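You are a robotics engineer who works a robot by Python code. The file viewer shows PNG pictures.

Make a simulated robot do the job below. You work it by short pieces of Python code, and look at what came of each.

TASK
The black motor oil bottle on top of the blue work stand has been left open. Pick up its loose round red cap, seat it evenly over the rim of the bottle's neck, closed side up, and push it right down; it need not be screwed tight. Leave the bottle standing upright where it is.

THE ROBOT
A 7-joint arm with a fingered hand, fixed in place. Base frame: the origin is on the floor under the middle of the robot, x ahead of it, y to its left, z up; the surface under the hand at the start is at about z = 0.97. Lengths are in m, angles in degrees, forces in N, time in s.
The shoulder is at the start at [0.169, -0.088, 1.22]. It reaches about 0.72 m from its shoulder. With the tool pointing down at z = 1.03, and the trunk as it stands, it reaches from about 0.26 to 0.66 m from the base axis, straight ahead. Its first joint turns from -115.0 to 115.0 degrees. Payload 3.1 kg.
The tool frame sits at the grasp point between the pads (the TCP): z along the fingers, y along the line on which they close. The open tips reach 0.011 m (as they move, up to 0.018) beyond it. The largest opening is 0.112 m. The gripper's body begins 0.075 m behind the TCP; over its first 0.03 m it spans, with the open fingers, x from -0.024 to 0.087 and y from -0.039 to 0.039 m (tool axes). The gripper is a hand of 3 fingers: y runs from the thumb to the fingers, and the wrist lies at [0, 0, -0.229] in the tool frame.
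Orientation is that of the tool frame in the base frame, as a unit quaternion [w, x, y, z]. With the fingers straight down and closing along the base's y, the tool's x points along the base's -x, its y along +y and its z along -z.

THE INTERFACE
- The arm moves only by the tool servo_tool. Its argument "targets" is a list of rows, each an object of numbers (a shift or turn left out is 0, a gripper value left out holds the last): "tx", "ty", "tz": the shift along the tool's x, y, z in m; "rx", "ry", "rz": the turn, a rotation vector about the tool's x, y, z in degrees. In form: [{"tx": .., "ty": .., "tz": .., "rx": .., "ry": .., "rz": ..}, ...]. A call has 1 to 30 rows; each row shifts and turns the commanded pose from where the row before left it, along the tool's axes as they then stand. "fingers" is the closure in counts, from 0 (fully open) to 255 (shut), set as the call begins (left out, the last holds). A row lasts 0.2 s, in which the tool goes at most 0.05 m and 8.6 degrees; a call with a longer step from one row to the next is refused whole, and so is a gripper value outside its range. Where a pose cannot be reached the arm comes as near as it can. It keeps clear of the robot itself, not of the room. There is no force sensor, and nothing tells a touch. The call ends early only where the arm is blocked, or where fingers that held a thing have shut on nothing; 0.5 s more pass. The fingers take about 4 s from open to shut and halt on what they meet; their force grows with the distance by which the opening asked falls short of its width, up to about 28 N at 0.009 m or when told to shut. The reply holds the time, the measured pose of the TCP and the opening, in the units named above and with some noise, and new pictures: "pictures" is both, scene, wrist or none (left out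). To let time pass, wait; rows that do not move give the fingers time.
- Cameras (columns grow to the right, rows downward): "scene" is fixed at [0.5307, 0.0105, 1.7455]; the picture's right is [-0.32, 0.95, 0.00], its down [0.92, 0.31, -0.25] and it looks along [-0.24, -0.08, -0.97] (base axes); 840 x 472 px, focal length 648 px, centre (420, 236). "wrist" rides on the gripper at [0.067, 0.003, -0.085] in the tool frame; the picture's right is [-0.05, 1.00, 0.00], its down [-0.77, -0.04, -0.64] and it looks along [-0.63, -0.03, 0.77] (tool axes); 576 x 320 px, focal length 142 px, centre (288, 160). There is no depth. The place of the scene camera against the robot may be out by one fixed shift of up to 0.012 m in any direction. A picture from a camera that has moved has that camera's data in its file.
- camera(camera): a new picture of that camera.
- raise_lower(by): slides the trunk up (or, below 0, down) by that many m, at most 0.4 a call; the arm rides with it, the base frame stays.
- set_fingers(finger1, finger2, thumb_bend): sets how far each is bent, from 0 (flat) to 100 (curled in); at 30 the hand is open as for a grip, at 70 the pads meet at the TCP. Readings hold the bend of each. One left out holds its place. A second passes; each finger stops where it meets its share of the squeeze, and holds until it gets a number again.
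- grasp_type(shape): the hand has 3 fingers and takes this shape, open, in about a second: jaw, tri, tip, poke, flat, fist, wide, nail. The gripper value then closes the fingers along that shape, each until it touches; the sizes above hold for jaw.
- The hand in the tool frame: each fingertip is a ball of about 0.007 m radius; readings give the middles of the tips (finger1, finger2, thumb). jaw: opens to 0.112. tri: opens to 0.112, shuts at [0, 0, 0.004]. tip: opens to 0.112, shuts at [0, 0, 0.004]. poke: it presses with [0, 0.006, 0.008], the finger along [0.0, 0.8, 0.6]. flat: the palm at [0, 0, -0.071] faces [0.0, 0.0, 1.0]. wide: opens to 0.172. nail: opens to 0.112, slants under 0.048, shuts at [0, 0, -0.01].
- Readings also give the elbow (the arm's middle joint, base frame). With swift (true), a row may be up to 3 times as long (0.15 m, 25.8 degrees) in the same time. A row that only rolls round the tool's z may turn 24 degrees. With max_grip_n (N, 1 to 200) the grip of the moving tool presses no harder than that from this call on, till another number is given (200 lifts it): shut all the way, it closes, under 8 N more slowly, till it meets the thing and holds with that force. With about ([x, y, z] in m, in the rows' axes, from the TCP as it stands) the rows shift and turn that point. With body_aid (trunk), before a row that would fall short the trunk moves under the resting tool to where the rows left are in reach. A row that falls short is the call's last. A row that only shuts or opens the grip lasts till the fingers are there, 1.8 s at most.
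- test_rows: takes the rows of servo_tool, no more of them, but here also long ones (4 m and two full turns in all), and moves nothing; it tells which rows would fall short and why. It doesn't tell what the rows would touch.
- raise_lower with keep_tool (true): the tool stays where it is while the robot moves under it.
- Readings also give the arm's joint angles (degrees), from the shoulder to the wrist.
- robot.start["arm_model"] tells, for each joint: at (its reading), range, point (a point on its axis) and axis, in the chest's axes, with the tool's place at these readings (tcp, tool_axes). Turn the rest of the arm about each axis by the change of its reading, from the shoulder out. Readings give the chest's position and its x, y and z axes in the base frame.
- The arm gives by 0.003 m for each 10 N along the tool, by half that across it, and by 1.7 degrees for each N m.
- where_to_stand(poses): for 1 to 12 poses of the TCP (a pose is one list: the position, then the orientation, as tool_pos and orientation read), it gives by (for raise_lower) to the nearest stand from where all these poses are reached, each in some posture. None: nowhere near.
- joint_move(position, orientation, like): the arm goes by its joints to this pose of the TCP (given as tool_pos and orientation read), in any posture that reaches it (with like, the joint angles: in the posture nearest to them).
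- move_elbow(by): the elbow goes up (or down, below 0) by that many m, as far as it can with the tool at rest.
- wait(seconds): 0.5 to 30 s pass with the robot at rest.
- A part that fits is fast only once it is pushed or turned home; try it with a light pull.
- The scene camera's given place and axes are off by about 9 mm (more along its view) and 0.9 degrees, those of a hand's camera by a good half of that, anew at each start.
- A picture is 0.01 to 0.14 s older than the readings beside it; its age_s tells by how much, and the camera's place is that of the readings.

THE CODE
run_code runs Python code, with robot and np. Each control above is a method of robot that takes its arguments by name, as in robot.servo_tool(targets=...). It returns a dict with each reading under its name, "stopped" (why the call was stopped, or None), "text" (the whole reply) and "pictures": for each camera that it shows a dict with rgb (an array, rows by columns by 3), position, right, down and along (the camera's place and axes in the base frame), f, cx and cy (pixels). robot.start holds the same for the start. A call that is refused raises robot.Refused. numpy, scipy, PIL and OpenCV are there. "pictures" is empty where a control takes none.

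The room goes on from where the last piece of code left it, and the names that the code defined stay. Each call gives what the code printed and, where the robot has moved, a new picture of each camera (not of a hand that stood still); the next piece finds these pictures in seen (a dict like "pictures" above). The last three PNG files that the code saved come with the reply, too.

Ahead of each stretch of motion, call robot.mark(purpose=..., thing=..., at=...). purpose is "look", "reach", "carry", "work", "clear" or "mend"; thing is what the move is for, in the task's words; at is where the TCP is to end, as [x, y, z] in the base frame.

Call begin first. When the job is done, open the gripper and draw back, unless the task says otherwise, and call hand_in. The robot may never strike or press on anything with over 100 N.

Request:
begin()

```text
The code runs in /workdir/runs/start0.
t: 0.0
tool_pos: [0.4217, -0.003, 1.1852]
orientation: [0.0, 0.0, 1.0, 0.0]
opening: 0.1117
shape: jaw
bend: [30.0, 30.0, 30.0]
fingertips: [[0.0097, 0.062, 0.0053], [-0.0099, 0.0618, 0.0047], [0.0001, -0.0635, 0.0037]]
joint angles: [39.1, -57.8, 2.6, 110.5, 0.0, 66.8, -71.3]
elbow: [0.2105, -0.0738, 1.4721]
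trunk travel left (down, up): [-0.817, 0.173]
chest position: [0.0014, -0.0005, 1.2391]
chest axes: [[1.0, 0.0004, -0.001], [-0.0004, 1.0, -0.0004], [0.001, 0.0004, 1.0]]
at 0 s; pictures: scene, wrist
```

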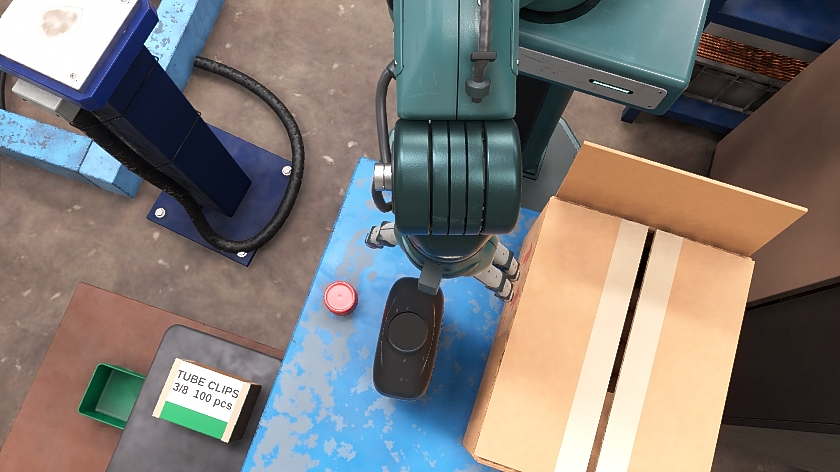

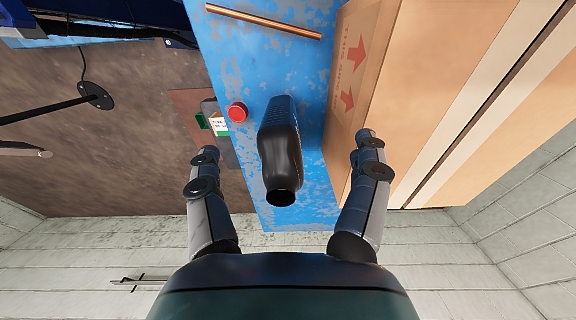

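```python
import numpy as np, cv2
from PIL import Image
S=robot.start
print(S.keys())
for k,v in S['pictures'].items():
    print(k,{a:b for a,b in v.items() if a!='rgb'})
print(S['arm_model'])
def crop(p,box,sc,name):
    im=Image.fromarray(p['rgb']).crop(box); im=im.resize((im.width*sc,im.height*sc),Image.BICUBIC); im.save(name)
crop(S['pictures']['scene'],(300,250,480,420),6,'a.png')
crop(S['pictures']['wrist'],(200,80,340,220),7,'b.png')
```

```text
dict_keys(['stopped', 'text', 't', 'tool_pos', 'orientation', 'opening', 'shape', 'bend', 'fingertips', 'joint angles', 'elbow', 'trunk travel left (down, up)', 'chest position', 'chest axes', 'pictures', 'arm_model'])
scene {'position': array([0.5307, 0.0105, 1.7455]), 'right': array([-0.3213,  0.947 ,  0.    ]), 'down': array([ 0.9171,  0.3112, -0.2492]), 'along': array([-0.236 , -0.0801, -0.9685]), 'f': 648.4, 'cx': 420.0, 'cy': 236.0, 'age_s': 0.022}
wrist {'position': array([0.3566, 0.0026, 1.2708]), 'right': array([ 0.0464,  0.9989, -0.0012]), 'down': array([ 0.7704, -0.035 ,  0.6367]), 'along': array([ 0.636 , -0.0304, -0.7712]), 'f': 141.6, 'cx': 288.0, 'cy': 160.0, 'age_s': 0.025}
{'at': [39.13, -57.82, 2.64, 110.52, -0.02, 66.84, -71.31], 'range': [[-112.0, 112.0], [-135.0, 135.0], [-18.0, 155.0], [2.0, 147.0], [-164.0, 164.0], [-115.0, 115.0], [-172.0, 172.0]], 'point': [[0.0588, -0.0004, -0.0998], [0.1674, -0.0888, -0.0198], [0.1673, -0.0888, 0.0002], [0.209, -0.0747, 0.234], [0.2848, -0.0491, 0.2362], [0.4194, -0.0036, 0.1756], [0.4195, -0.0036, 0.1056]], 'axis': [[0.001, 0.0004, -1.0], [0.001, 0.0004, -1.0], [-0.3204, 0.9473, 0.0], [-0.3204, 0.9473, 0.0], [0.8714, 0.2948, -0.3923], [-0.3205, 0.9472, -0.0003], [0.0012, 0.0002, -1.0]], 'slides': [False, False, False, False, False, False, False], 'tcp': [0.4197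, -0.0035, -0.0531], 'tool_axes': [[-1.0, -0.0001, -0.0012], [-0.0001, 1.0, 0.0002], [0.0012, 0.0002, -1.0]]}
at 0 s; pictures: a.png, b.png
```

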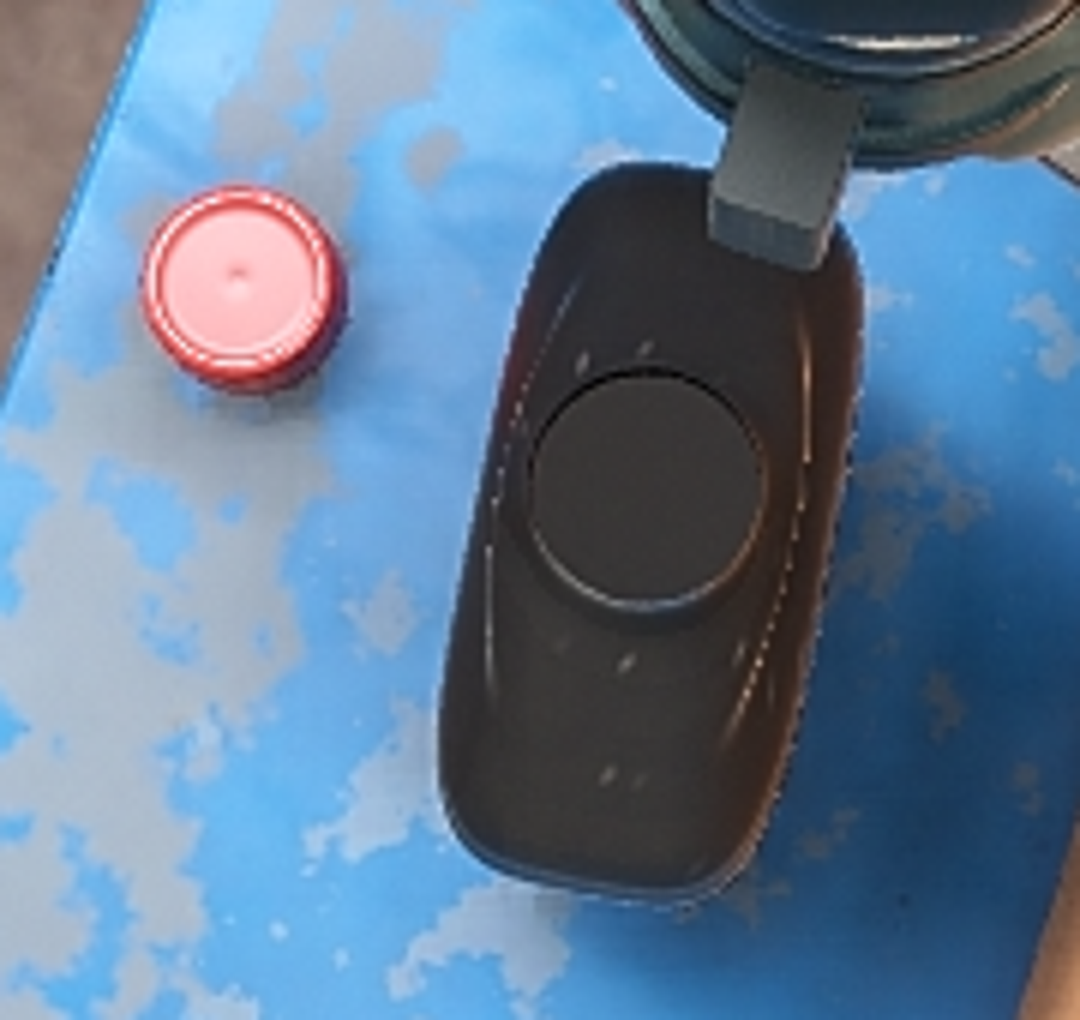

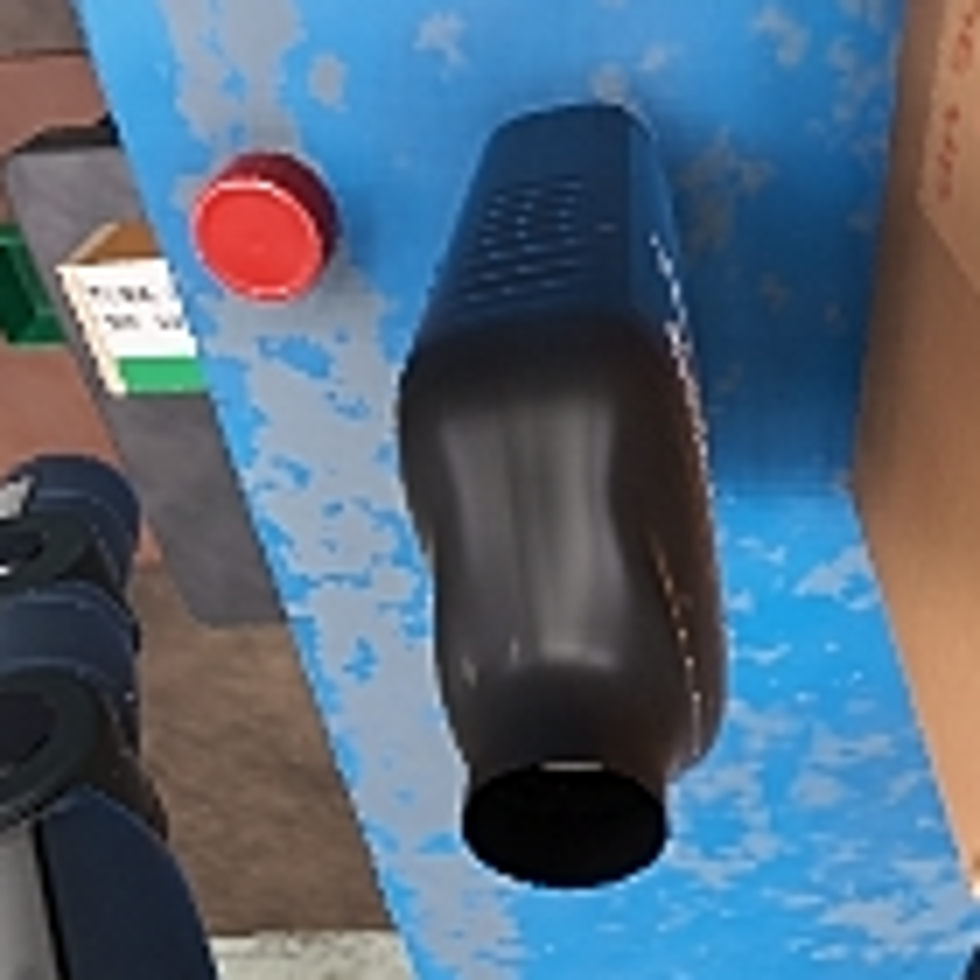

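```python
def ray(p,u,v):
    d=p['along']+p['right']*(u-p['cx'])/p['f']+p['down']*(v-p['cy'])/p['f']
    return np.array(p['position']),d/np.linalg.norm(d)
def tri(rays):
    A=np.zeros((3,3));b=np.zeros(3)
    for o,d in rays:
        M=np.eye(3)-np.outer(d,d);A+=M;b+=M@o
    x=np.linalg.solve(A,b)
    return x,[np.linalg.norm(np.cross(x-o,d)) for o,d in rays]
def atz(p,u,v,z):
    o,d=ray(p,u,v);return o+d*(z-o[2])/d[2]
def proj(p,X):
    X=np.asarray(X)-p['position'];z=X@p['along']
    return np.stack([p['cx']+p['f']*(X@p['right'])/z,p['cy']+p['f']*(X@p['down'])/z],-1)
sc0=S['pictures']['scene'];w0=S['pictures']['wrist']
np.set_printoptions(precision=4,suppress=True)
print('neck',tri([ray(sc0,408,331.2),ray(w0,280.7,197.9)]))
print('cap',tri([ray(sc0,339.7,296.2),ray(w0,237.1,114.3)]))
print('spot',tri([ray(sc0,300+432/6,250+157/6),ray(w0,200+326/7,80+78/7)]))
print('spot2',tri([ray(sc0,300+232/6,250+510/6),ray(w0,200+306/7,80+412/7)]))
crop(sc0,(0,0,840,472),2,'a.png');crop(w0,(0,0,576,320),3,'b.png')
```

```text
neck (array([ 0.4777, -0.0145,  1.1842]), [np.float64(0.003966013264752791), np.float64(0.0039660132647527865)])
cap (array([ 0.4521, -0.1061,  1.0118]), [np.float64(0.008639273399215672), np.float64(0.008639273399215682)])
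spot (array([ 0.4161, -0.0813,  1.0009]), [np.float64(0.007764758915988137), np.float64(0.007764758915988097)])
spot2 (array([ 0.4928, -0.0926,  1.0363]), [np.float64(0.0037853715640048407), np.float64(0.0037853715640048242)])
at 0 s; pictures: a.png, b.png
```

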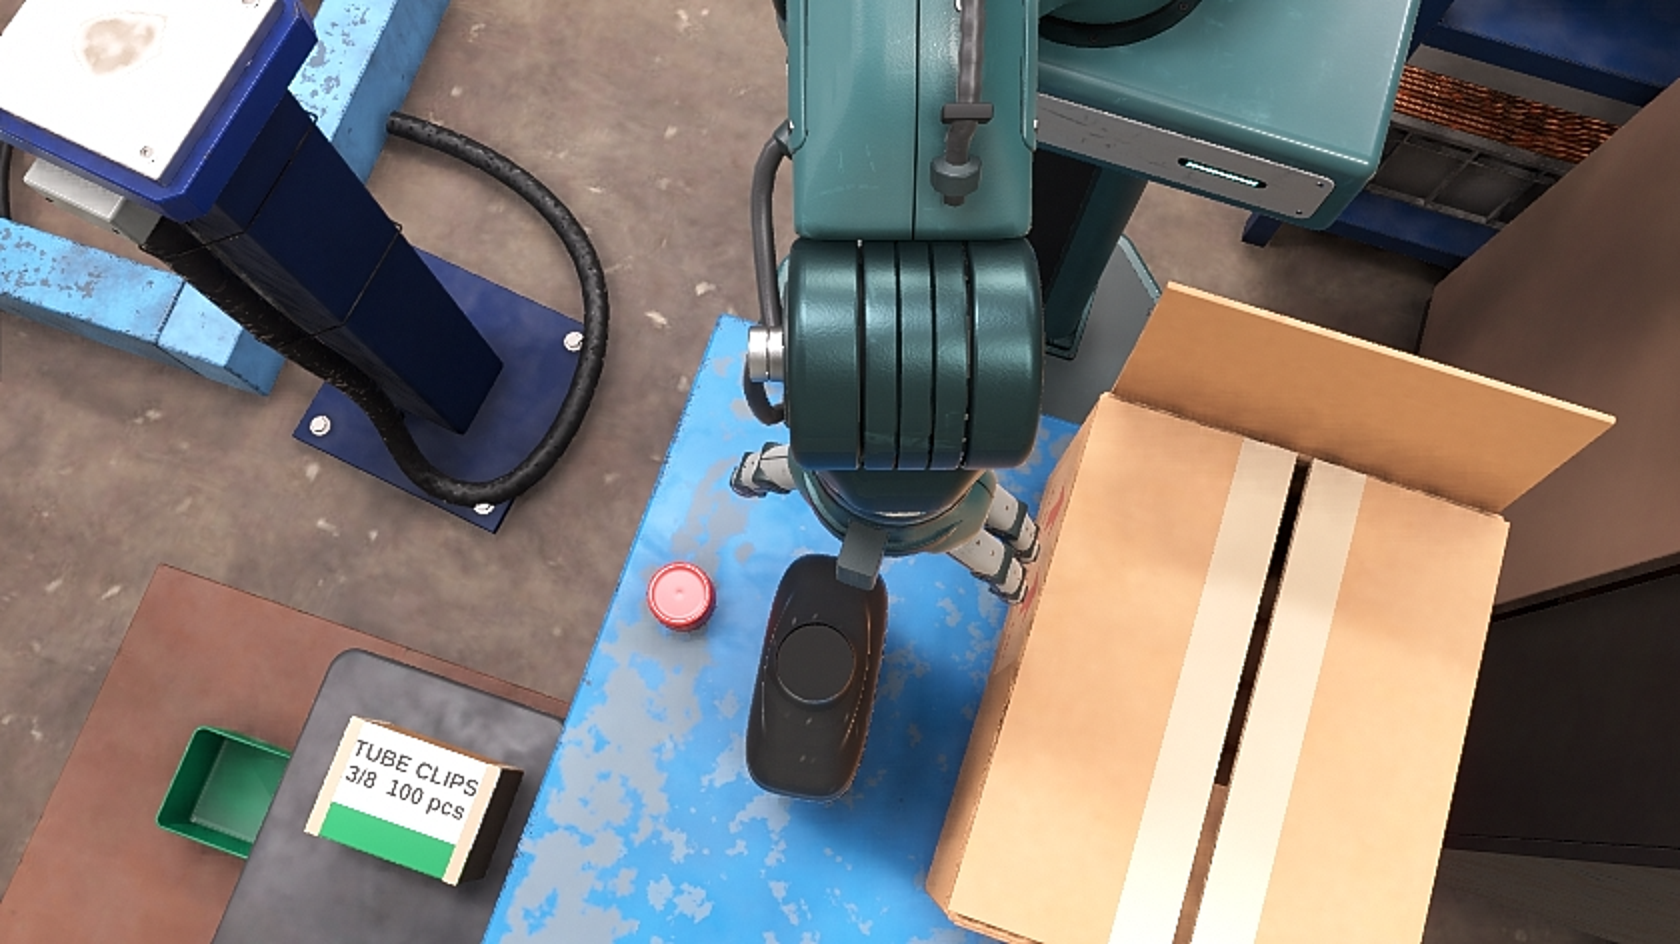

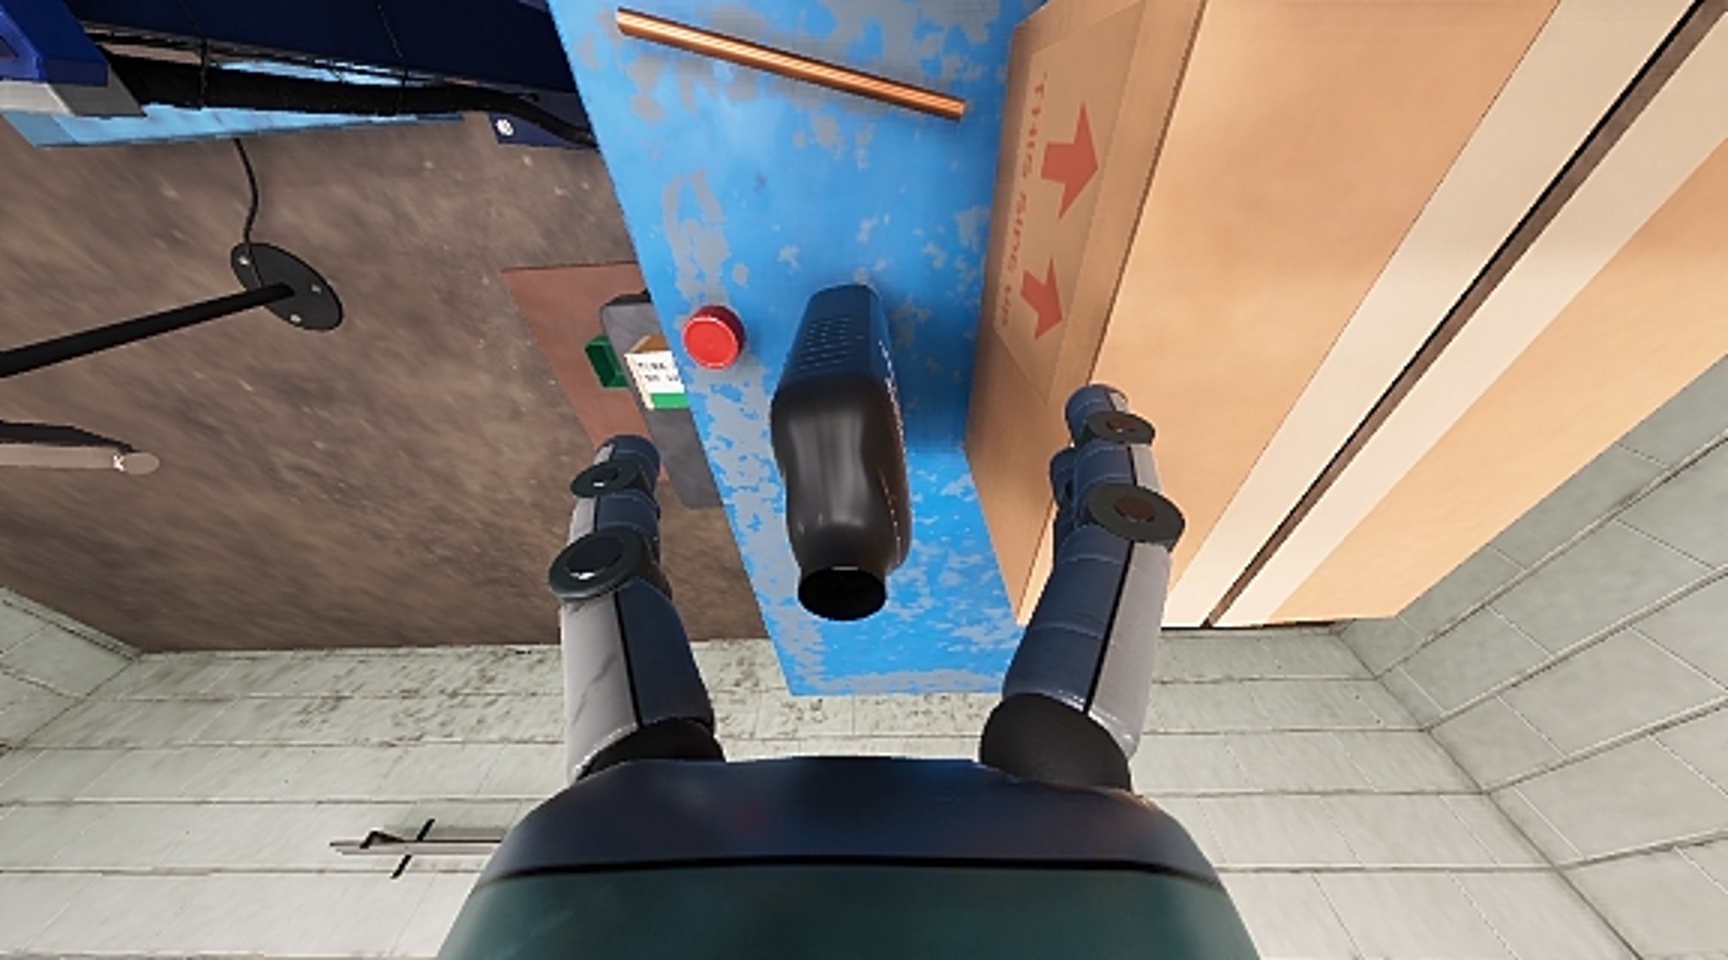

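```python
from scipy.spatial.transform import Rotation as Rot
def Rq(q): return Rot.from_quat([q[1],q[2],q[3],q[0]]).as_matrix()
def rect(p,z,x0=0.25,x1=0.75,y0=-0.2,y1=0.15,res=0.0005):
    xs=np.arange(x0,x1,res);ys=np.arange(y0,y1,res)
    X,Y=np.meshgrid(xs,ys,indexing='ij')
    uv=proj(p,np.stack([X,Y,np.full_like(X,z)],-1)).astype(np.float32)-0.5
    return cv2.remap(p['rgb'],uv[...,0],uv[...,1],cv2.INTER_CUBIC)
def avg(cam,n=6):
    ps=[robot.camera(camera=cam) for i in range(n)]
    pp=[q['pictures'][cam] for q in ps]
    p=dict(pp[0]);p['rgb']=np.mean([q['rgb'] for q in pp],0).round().astype(np.uint8)
    for k in ['position','right','down','along']: p[k]=np.mean([q[k] for q in pp],0)
    return p,ps
sc0,_=avg('scene');w0,ps=avg('wrist')
print(ps[0]['text']); print([q['pictures']['wrist']['position'] for q in ps])
Image.fromarray(np.hstack([rect(sc0,0.97),rect(w0,0.97)])).save('a.png')
R0=Rq(S['orientation']);tips=np.array(S['tool_pos'])+np.array(S['fingertips'])@R0.T
print(tips,proj(sc0,tips),proj(w0,tips))
def over(p,pts,box,sc,name,circ=[]):
    im=Image.fromarray(p['rgb']).crop(box); im=np.array(im.resize((im.width*sc,im.height*sc),Image.BICUBIC))
    for u,v in pts: cv2.circle(im,(int(round((u-box[0])*sc)),int(round((v-box[1])*sc))),2,(0,255,0),-1)
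    Image.fromarray(im).save(name)
over(sc0,proj(sc0,tips),(350,200,540,320),6,'b.png')
over(w0,proj(w0,tips),(170,110,410,230),5,'c.png')
```

```text
taken
[array([0.3566, 0.0026, 1.2708]), array([0.3566, 0.0026, 1.2708]), array([0.3566, 0.0026, 1.2708]), array([0.3566, 0.0026, 1.2708]), array([0.3566, 0.0026, 1.2708]), array([0.3566, 0.0026, 1.2708])]
[[ 0.412   0.059   1.1799]
 [ 0.4316  0.0588  1.1805]
 [ 0.4216 -0.0665  1.1815]] [[515.3111 289.491 ]
 [508.7623 310.3045]
 [377.5338 254.5394]] [[368.6479 136.5373]
 [361.1403 157.9415]
 [204.9116 154.4993]]
at 0 s; pictures: a.png, b.png, c.png
```

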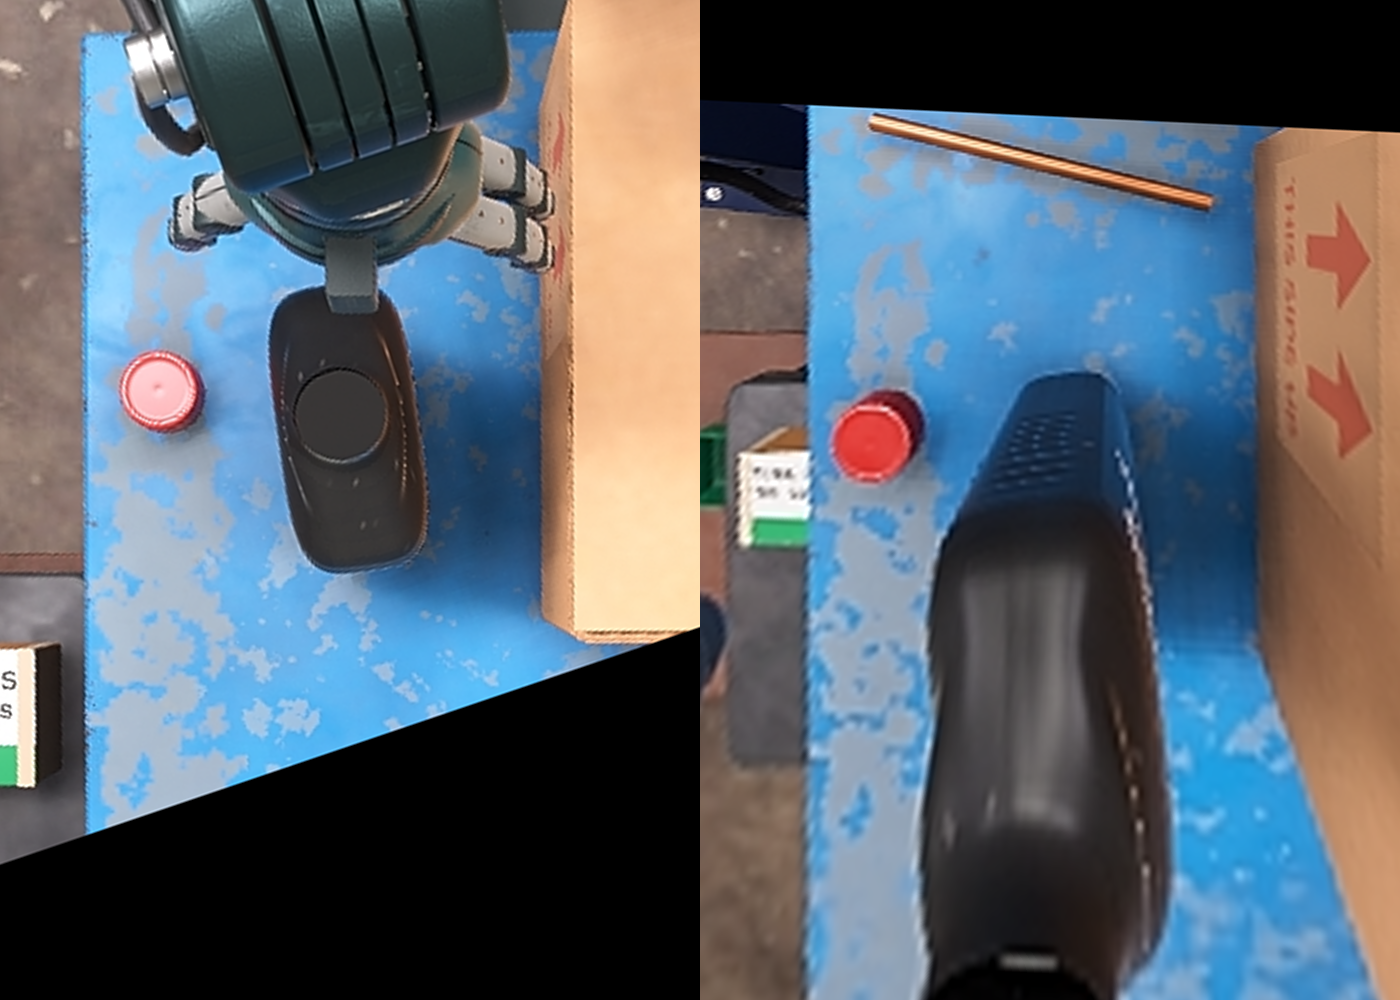

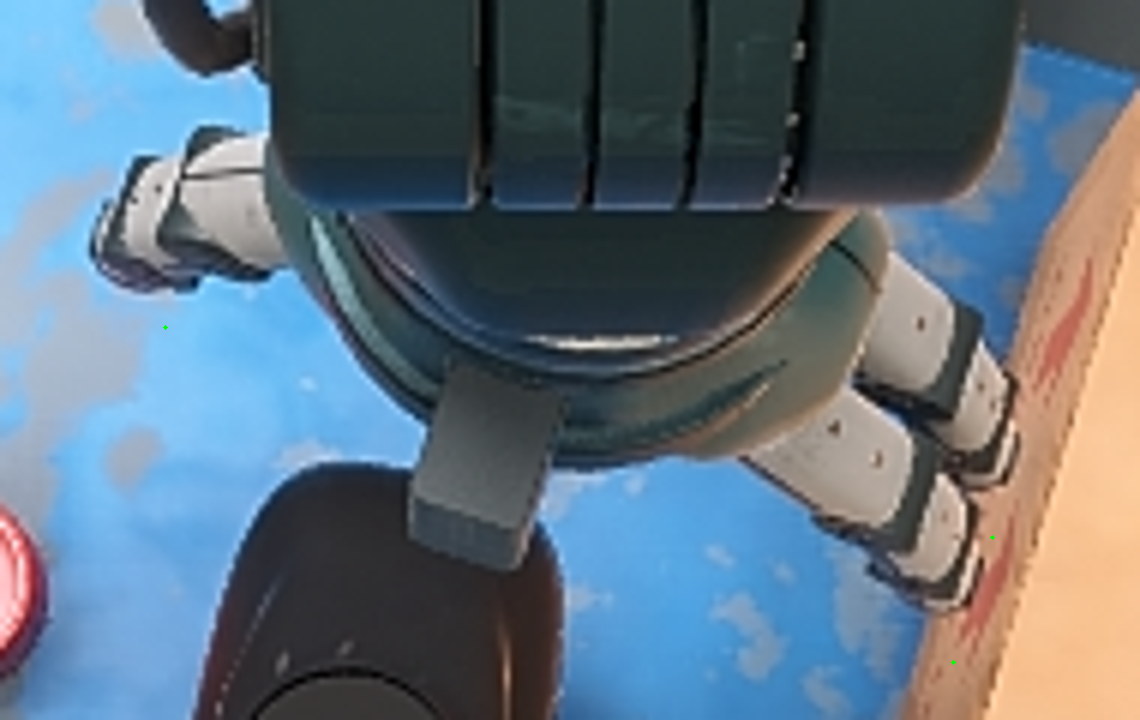

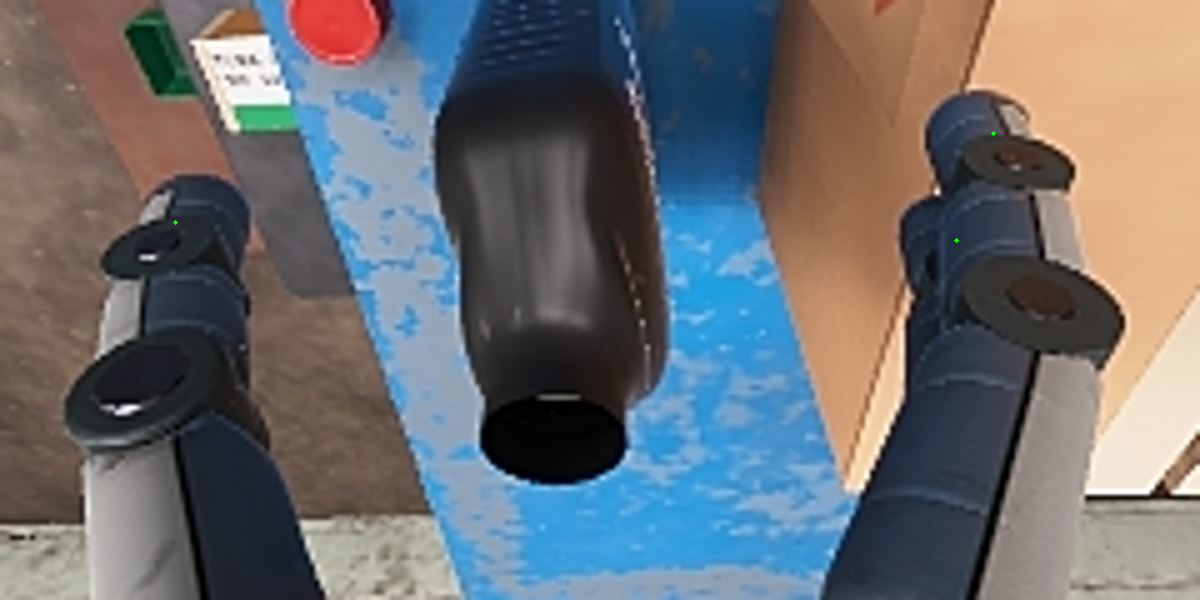

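```python
log=[]   # (tag, reading, wrist picture)
cur=S
log.append(('start',S,w0))
cmd=np.array(S['tool_pos'],float)
Rt=np.diag([-1.,1,-1])
def path_rows(P):
    global cmd
    rows=[];c=cmd.copy()
    for p in P:
        d=Rt.T@(np.array(p)-c);c=np.array(p)
        rows.append(dict(tx=float(d[0]),ty=float(d[1]),tz=float(d[2])))
    return rows,c
def bez(ctrl,n):
    ctrl=np.array(ctrl,float);out=[]
    for i in range(1,n+1):
        s=i/n;s=s*s*(3-2*s);c=ctrl.copy()
        while len(c)>1:c=c[:-1]*(1-s)+c[1:]*s
        out.append(c[0])
    return out
def go(P,tag,**kw):
    global cmd,cur
    rows,c=path_rows(P)
    r=robot.servo_tool(targets=rows,**kw);cmd=c;cur=r
    print(r['text']);print('cmd',cmd)
    w,_=avg('wrist',4);log.append((tag,r,w))
    return r
P=bez([cmd,[0.42,-0.09,1.19],[0.445,-0.109,1.16]],10)
print(robot.test_rows(targets=path_rows(P+[[0.46,-0.107,0.985],[0.46,-0.107,1.22],[0.48,-0.012,1.22],[0.48,-0.012,1.17]])[0])['text'])
robot.mark(purpose='reach',thing='red cap',at=[0.46,-0.107,0.985])
r=go(P,'a1',fingers=112)
```

```text
every row is in reach
fingertips at the last pose, as now bent (base frame): [[0.469, 0.05, 1.165], [0.489, 0.05, 1.165], [0.479, -0.075, 1.167]]
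t: 3.0
tool_pos: [0.445, -0.1082, 1.1611]
orientation: [-0.001, 0.0, 1.0, 0.0]
opening: 0.0623
shape: jaw
bend: [48.0, 48.0, 48.0]
fingertips: [[0.0101, 0.0379, 0.0039], [-0.0086, 0.0381, 0.0033], [-0.0001, -0.039, 0.0026]]
joint angles: [49.5, -49.2, 10.3, 107.1, 0.0, 62.6, -90.4]
elbow: [0.2287, -0.1055, 1.4657]
joints allow a turn about the tool's z of: [280.0, -80.0]
trunk travel left (down, up): [-0.817, 0.173]
chest position: [0.0017, 0.0004, 1.2404]
chest axes: [[1.0, 0.0, -0.001], [0.0, 1.0, 0.0001], [0.001, -0.0001, 1.0]]
cmd [ 0.445 -0.109  1.16 ]
at 3 s; pictures: scene, wrist
```

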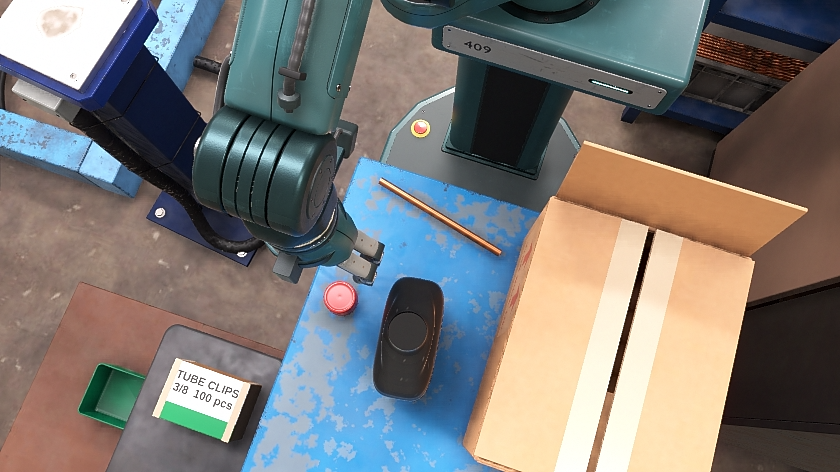

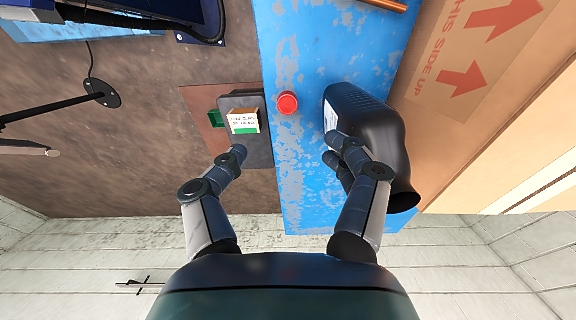

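```python
w1=log[-1][2];sc1,_=avg('scene')
print({a:b for a,b in w1.items() if a!='rgb'})
crop(w1,(260,70,430,225),7,'a.png')
Image.fromarray(np.hstack([rect(w0,0.97),rect(w1,0.97),rect(sc1,0.97)])).save('b.png')
crop(w1,(267,83,307,123),20,'c.png')
```

```text
{'position': array([ 0.3776, -0.1041,  1.2468]), 'right': array([ 0.0463,  0.9989, -0.002 ]), 'down': array([ 0.7725, -0.0345,  0.6341]), 'along': array([ 0.6334, -0.0309, -0.7733]), 'f': 141.6, 'cx': 288.0, 'cy': 160.0, 'age_s': 0.054}
at 3 s; pictures: a.png, c.png
```

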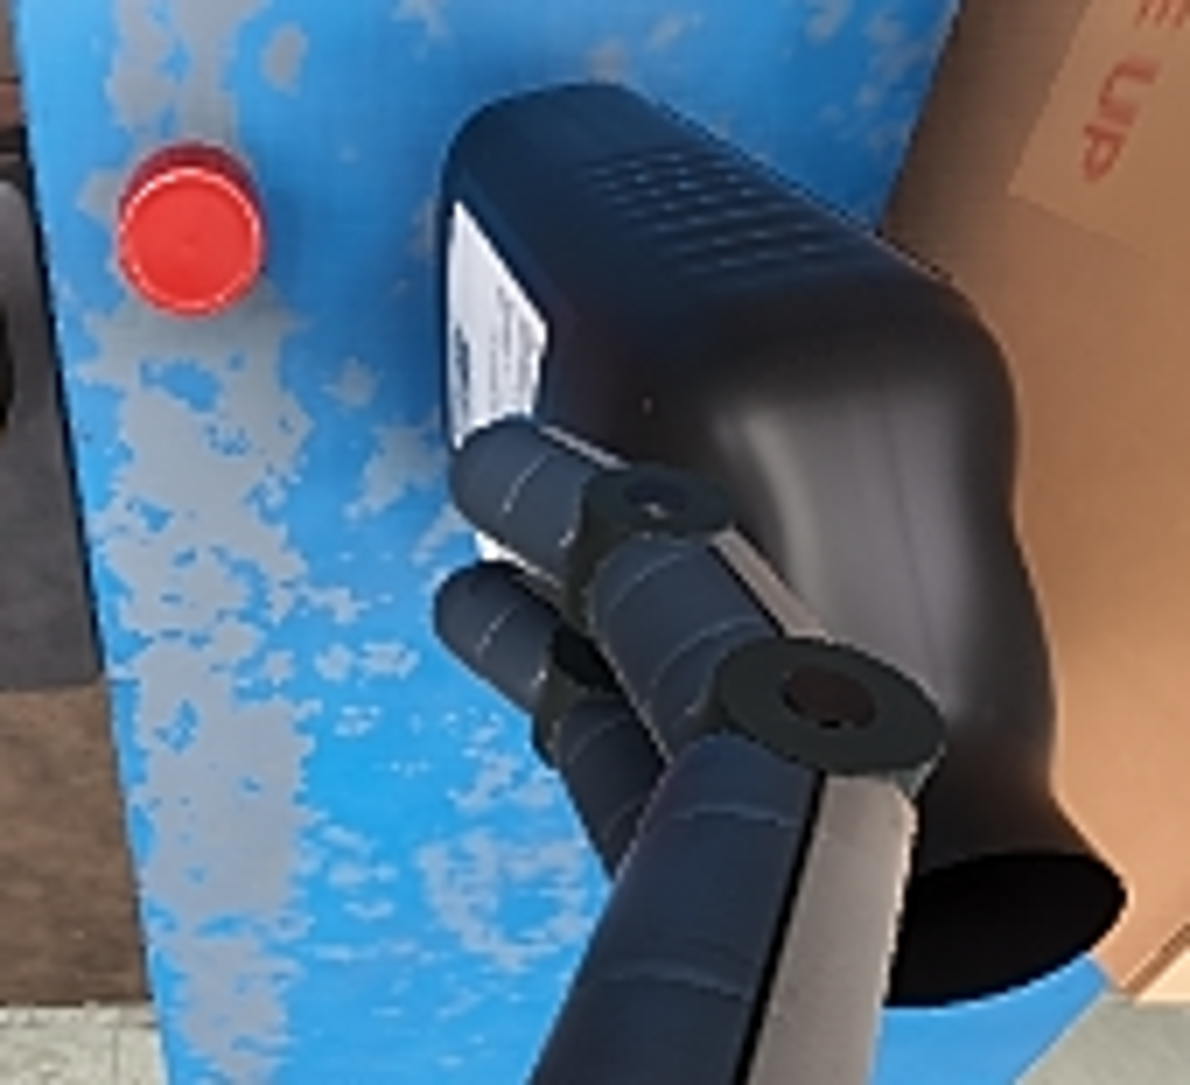

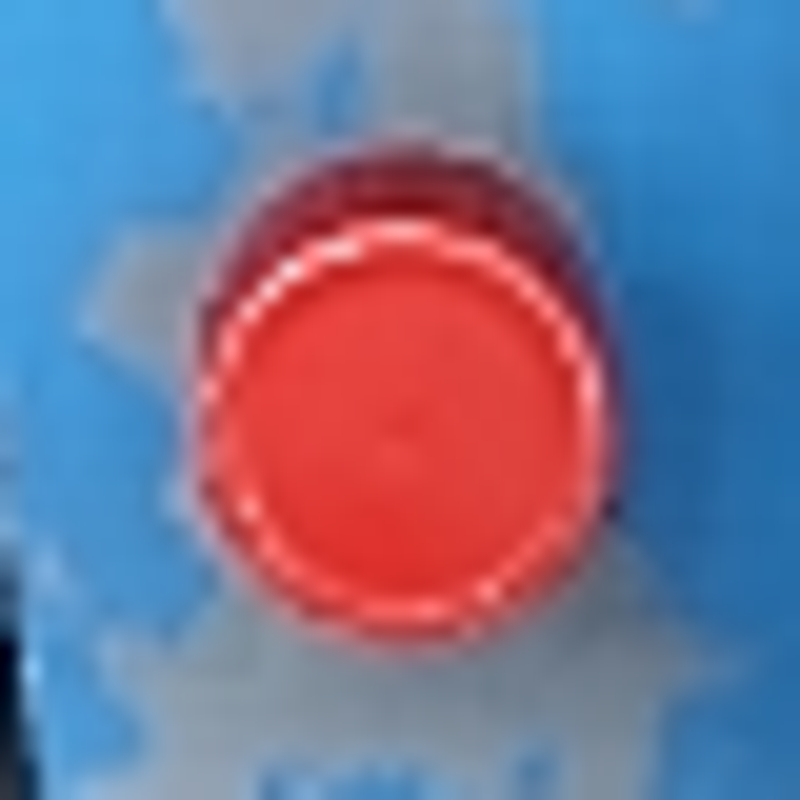

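```python
print('cap top',tri([ray(w0,237.1,114.3),ray(w1,267+403/20,83+428/20)]))
print('spot',tri([ray(w0,200+326/7,80+78/7),ray(w1,260+286/7,70+55/7)]))
print('bottle side',atz(w1,260+441/7,70+190/7,0.97),atz(w1,260+447/7,70+440/7,0.97))
def feat(p,z,res=0.001):
    im=rect(p,z,res=res).astype(np.float32)
    g=(im[...,0]+10)/(im[...,2]+10)
    return g,im
def match(pa,pb,z,pts,h=14,s=22,res=0.001,thr=0.85):
    ga,ia=feat(pa,z);gb,ib=feat(pb,z);out={}
    ga=cv2.GaussianBlur(ga,(0,0),1.2);gb=cv2.GaussianBlur(gb,(0,0),1.0)
    for k,(x,y) in enumerate(pts):
        i=int(round((x-0.25)/res));j=int(round((y+0.2)/res))
        T=ga[i-h:i+h+1,j-h:j+h+1]
        if i-h-s<0 or j-h-s<0: continue
        W=gb[i-h-s:i+h+s+1,j-h-s:j+h+s+1]
        if T.std()<0.04 or T.max()>1.0 or ia[i-h:i+h+1,j-h:j+h+1,2].min()<110: continue
        m=cv2.matchTemplate(W,T,cv2.TM_CCOEFF_NORMED)
        a,b=np.unravel_index(m.argmax(),m.shape)
        if m[a,b]<thr or a in(0,m.shape[0]-1) or b in (0,m.shape[1]-1): continue
        da=0.5*(m[a-1,b]-m[a+1,b])/(m[a-1,b]-2*m[a,b]+m[a+1,b]);db=0.5*(m[a,b-1]-m[a,b+1])/(m[a,b-1]-2*m[a,b]+m[a,b+1])
        out[k]=(np.array([0.25+i*res,-0.2+j*res,z]),np.array([0.25+(i+a+da-s)*res,-0.2+(j+b+db-s)*res,z]),m[a,b])
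    return out
pts=[(x,y) for x in np.arange(0.29,0.68,0.016) for y in np.arange(-0.138,0.06,0.016)]
m0=match(sc1,w0,0.97,pts);m1=match(sc1,w1,0.97,pts)
print(len(m0),len(m1))
for k in m0:
    if k in m1:
        X,e=tri([ray(w0,*proj(w0,m0[k][1])),ray(w1,*proj(w1,m1[k][1]))]);print(k,X,round(e[0],4),m0[k][1]-m0[k][0])
def tipsW(r): return np.array(r['tool_pos'])+np.array(r['fingertips'])@Rq(r['orientation']).T
def ballpts(p,c,rad,n=40):
    d=c-p['position'];D=np.linalg.norm(d);d/=D;a=np.cross(d,[0,1,0]);a/=np.linalg.norm(a);b=np.cross(d,a)
    t=np.linspace(0,2*np.pi,n,endpoint=False)
    return proj(p,c+rad/np.sqrt(1-(rad/D)**2)*(np.outer(np.cos(t),a)+np.outer(np.sin(t),b)))
over(w1,np.vstack([ballpts(w1,c,0.007) for c in tipsW(r)]),(210,110,370,190),8,'a.png')
for _,rr,w in log: print(Rq(rr['orientation']).T@(w['position']-rr['tool_pos']),Rq(rr['orientation']).T@w['along'])
```

```text
cap top (array([ 0.4652, -0.11  ,  0.9803]), [np.float64(0.0015859595304596064), np.float64(0.0015859595304597962)])
spot (array([ 0.4256, -0.0841,  0.9646]), [np.float64(0.0011821383486243233), np.float64(0.0011821383486243782)])
bottle side [ 0.4568 -0.0434  0.97  ] [ 0.5313 -0.0334  0.97  ]
60 72
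40 [ 0.356 -0.114  0.962] 0.0015 [0.0194 0.0114 0.    ]
41 [ 0.3563 -0.0979  0.963 ] 0.0015 [0.0197 0.0107 0.    ]
45 [ 0.356  -0.0337  0.9627] 0.0014 [0.0194 0.0095 0.    ]
46 [ 0.3561 -0.0178  0.9635] 0.0014 [0.0195 0.0089 0.    ]
58 [ 0.372  -0.0337  0.9636] 0.0014 [0.0191 0.0093 0.    ]
59 [ 0.3721 -0.0177  0.9638] 0.0014 [0.0191 0.0089 0.    ]
60 [ 0.3722 -0.0016  0.9634] 0.0014 [0.0192 0.0087 0.    ]
61 [0.372  0.0149 0.9628] 0.0014 [0.019  0.0089 0.    ]
73 [ 0.3879 -0.0022  0.9647] 0.0016 [0.0189 0.0082 0.    ]
74 [0.3877 0.0139 0.9653] 0.0015 [0.0187 0.008  0.    ]
77 [0.3877 0.0623 0.965 ] 0.0013 [0.0185 0.0076 0.    ]
88 [0.4038 0.0303 0.9641] 0.0013 [0.0182 0.008  0.    ]
89 [0.4038 0.0464 0.9644] 0.0013 [0.0182 0.0079 0.    ]
90 [0.4038 0.0622 0.9648] 0.0012 [0.0181 0.0074 0.    ]
101 [0.42   0.0302 0.9643] 0.0013 [0.0181 0.0079 0.    ]
102 [0.42   0.0463 0.9646] 0.0013 [0.0181 0.0077 0.    ]
103 [0.4199 0.0622 0.965 ] 0.0013 [0.0181 0.0075 0.    ]
115 [0.4361 0.0464 0.9647] 0.0013 [0.0181 0.0079 0.    ]
116 [0.4359 0.0623 0.965 ] 0.0012 [0.0178 0.0076 0.    ]
159 [ 0.4995 -0.0821  0.9666] 0.0 [0.0158 0.0088 0.    ]
169 [ 0.5178 -0.1309  0.9615] 0.0012 [0.0167 0.0106 0.    ]
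170 [ 0.5174 -0.1142  0.9625] 0.0011 [0.0166 0.0105 0.    ]
171 [ 0.5174 -0.098   0.9624] 0.001 [0.0166 0.0103 0.    ]
182 [ 0.534  -0.1308  0.962 ] 0.0011 [0.0166 0.0105 0.    ]
183 [ 0.5336 -0.1142  0.963 ] 0.0011 [0.0168 0.0104 0.    ]
184 [ 0.5336 -0.0982  0.9628] 0.0012 [0.0168 0.0101 0.    ]
185 [ 0.5027 -0.0829  0.991 ] 0.0125 [-0.015   0.0047  0.    ]
195 [ 0.5502 -0.1306  0.9618] 0.0011 [0.0163 0.0107 0.    ]
196 [ 0.5494 -0.1143  0.963 ] 0.001 [0.0161 0.0102 0.    ]
208 [ 0.5666 -0.1307  0.9617] 0.0011 [0.0162 0.0107 0.    ]
209 [ 0.566  -0.1143  0.962 ] 0.0011 [0.0159 0.0105 0.    ]
210 [ 0.5223 -0.0983  1.0113] 0.0089 [-0.0092 -0.005   0.    ]
221 [ 0.5835 -0.1309  0.9607] 0.0012 [0.0161 0.0108 0.    ]
222 [ 0.5827 -0.1145  0.9621] 0.0011 [0.0163 0.0102 0.    ]
223 [ 0.58   -0.0985  0.9654] 0.0008 [0.0156 0.0089 0.    ]
234 [ 0.6    -0.131   0.9604] 0.001 [0.0158 0.0109 0.    ]
235 [ 0.5988 -0.1148  0.9621] 0.001 [0.0159 0.0099 0.    ]
236 [ 0.5963 -0.0985  0.9657] 0.0011 [0.0162 0.0087 0.    ]
247 [ 0.6155 -0.1306  0.9618] 0.0009 [0.0158 0.0107 0.    ]
248 [ 0.6146 -0.1146  0.9629] 0.001 [0.0159 0.0098 0.    ]
249 [ 0.6129 -0.0987  0.9653] 0.0011 [0.0164 0.0086 0.    ]
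260 [ 0.6329 -0.1311  0.9612] 0.0009 [0.0163 0.0104 0.    ]
261 [ 0.6321 -0.1152  0.9619] 0.0009 [0.016  0.0096 0.    ]
262 [ 0.6271 -0.0985  0.9677] 0.0012 [0.0166 0.008  0.    ]
273 [ 0.648  -0.131   0.9621] 0.001 [0.016  0.0101 0.    ]
274 [ 0.6475 -0.1149  0.9625] 0.001 [0.0158 0.0097 0.    ]
275 [ 0.6418 -0.0985  0.9688] 0.0009 [0.016  0.0076 0.    ]
286 [ 0.6639 -0.1309  0.9626] 0.001 [0.0159 0.01   0.    ]
[ 0.0651  0.0056 -0.0856] [-0.636  -0.0304  0.7712]
[ 0.0676  0.0041 -0.0856] [-0.6349 -0.0309  0.772 ]
at 3 s; pictures: a.png
```

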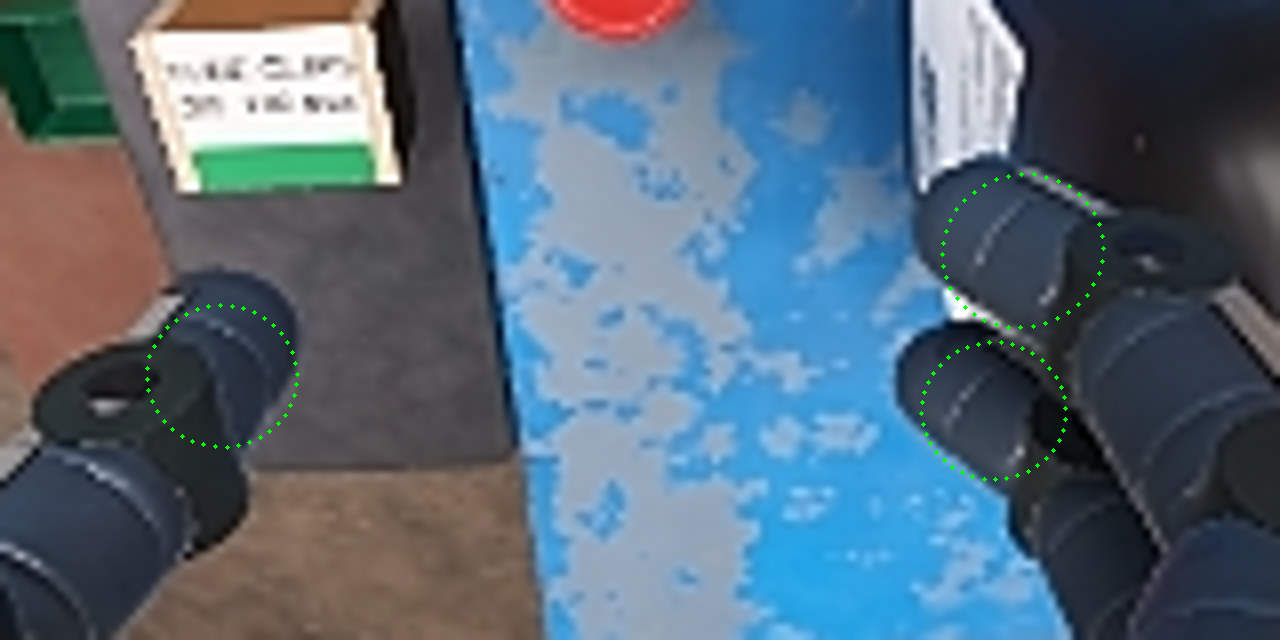

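```python
from scipy.optimize import least_squares
from scipy.ndimage import map_coordinates
crop(w1,(222,135,258,171),25,'a.png');crop(w1,(314,122,364,172),20,'b.png')
im=np.hstack([np.array(Image.fromarray(w0['rgb']).crop(b).resize((750,750),Image.BICUBIC)) for b in [(180,130,230,180),(340,120,390,170)]]);Image.fromarray(im).save('c.png')
```

```text
at 3 s; pictures: a.png, b.png, c.png
```

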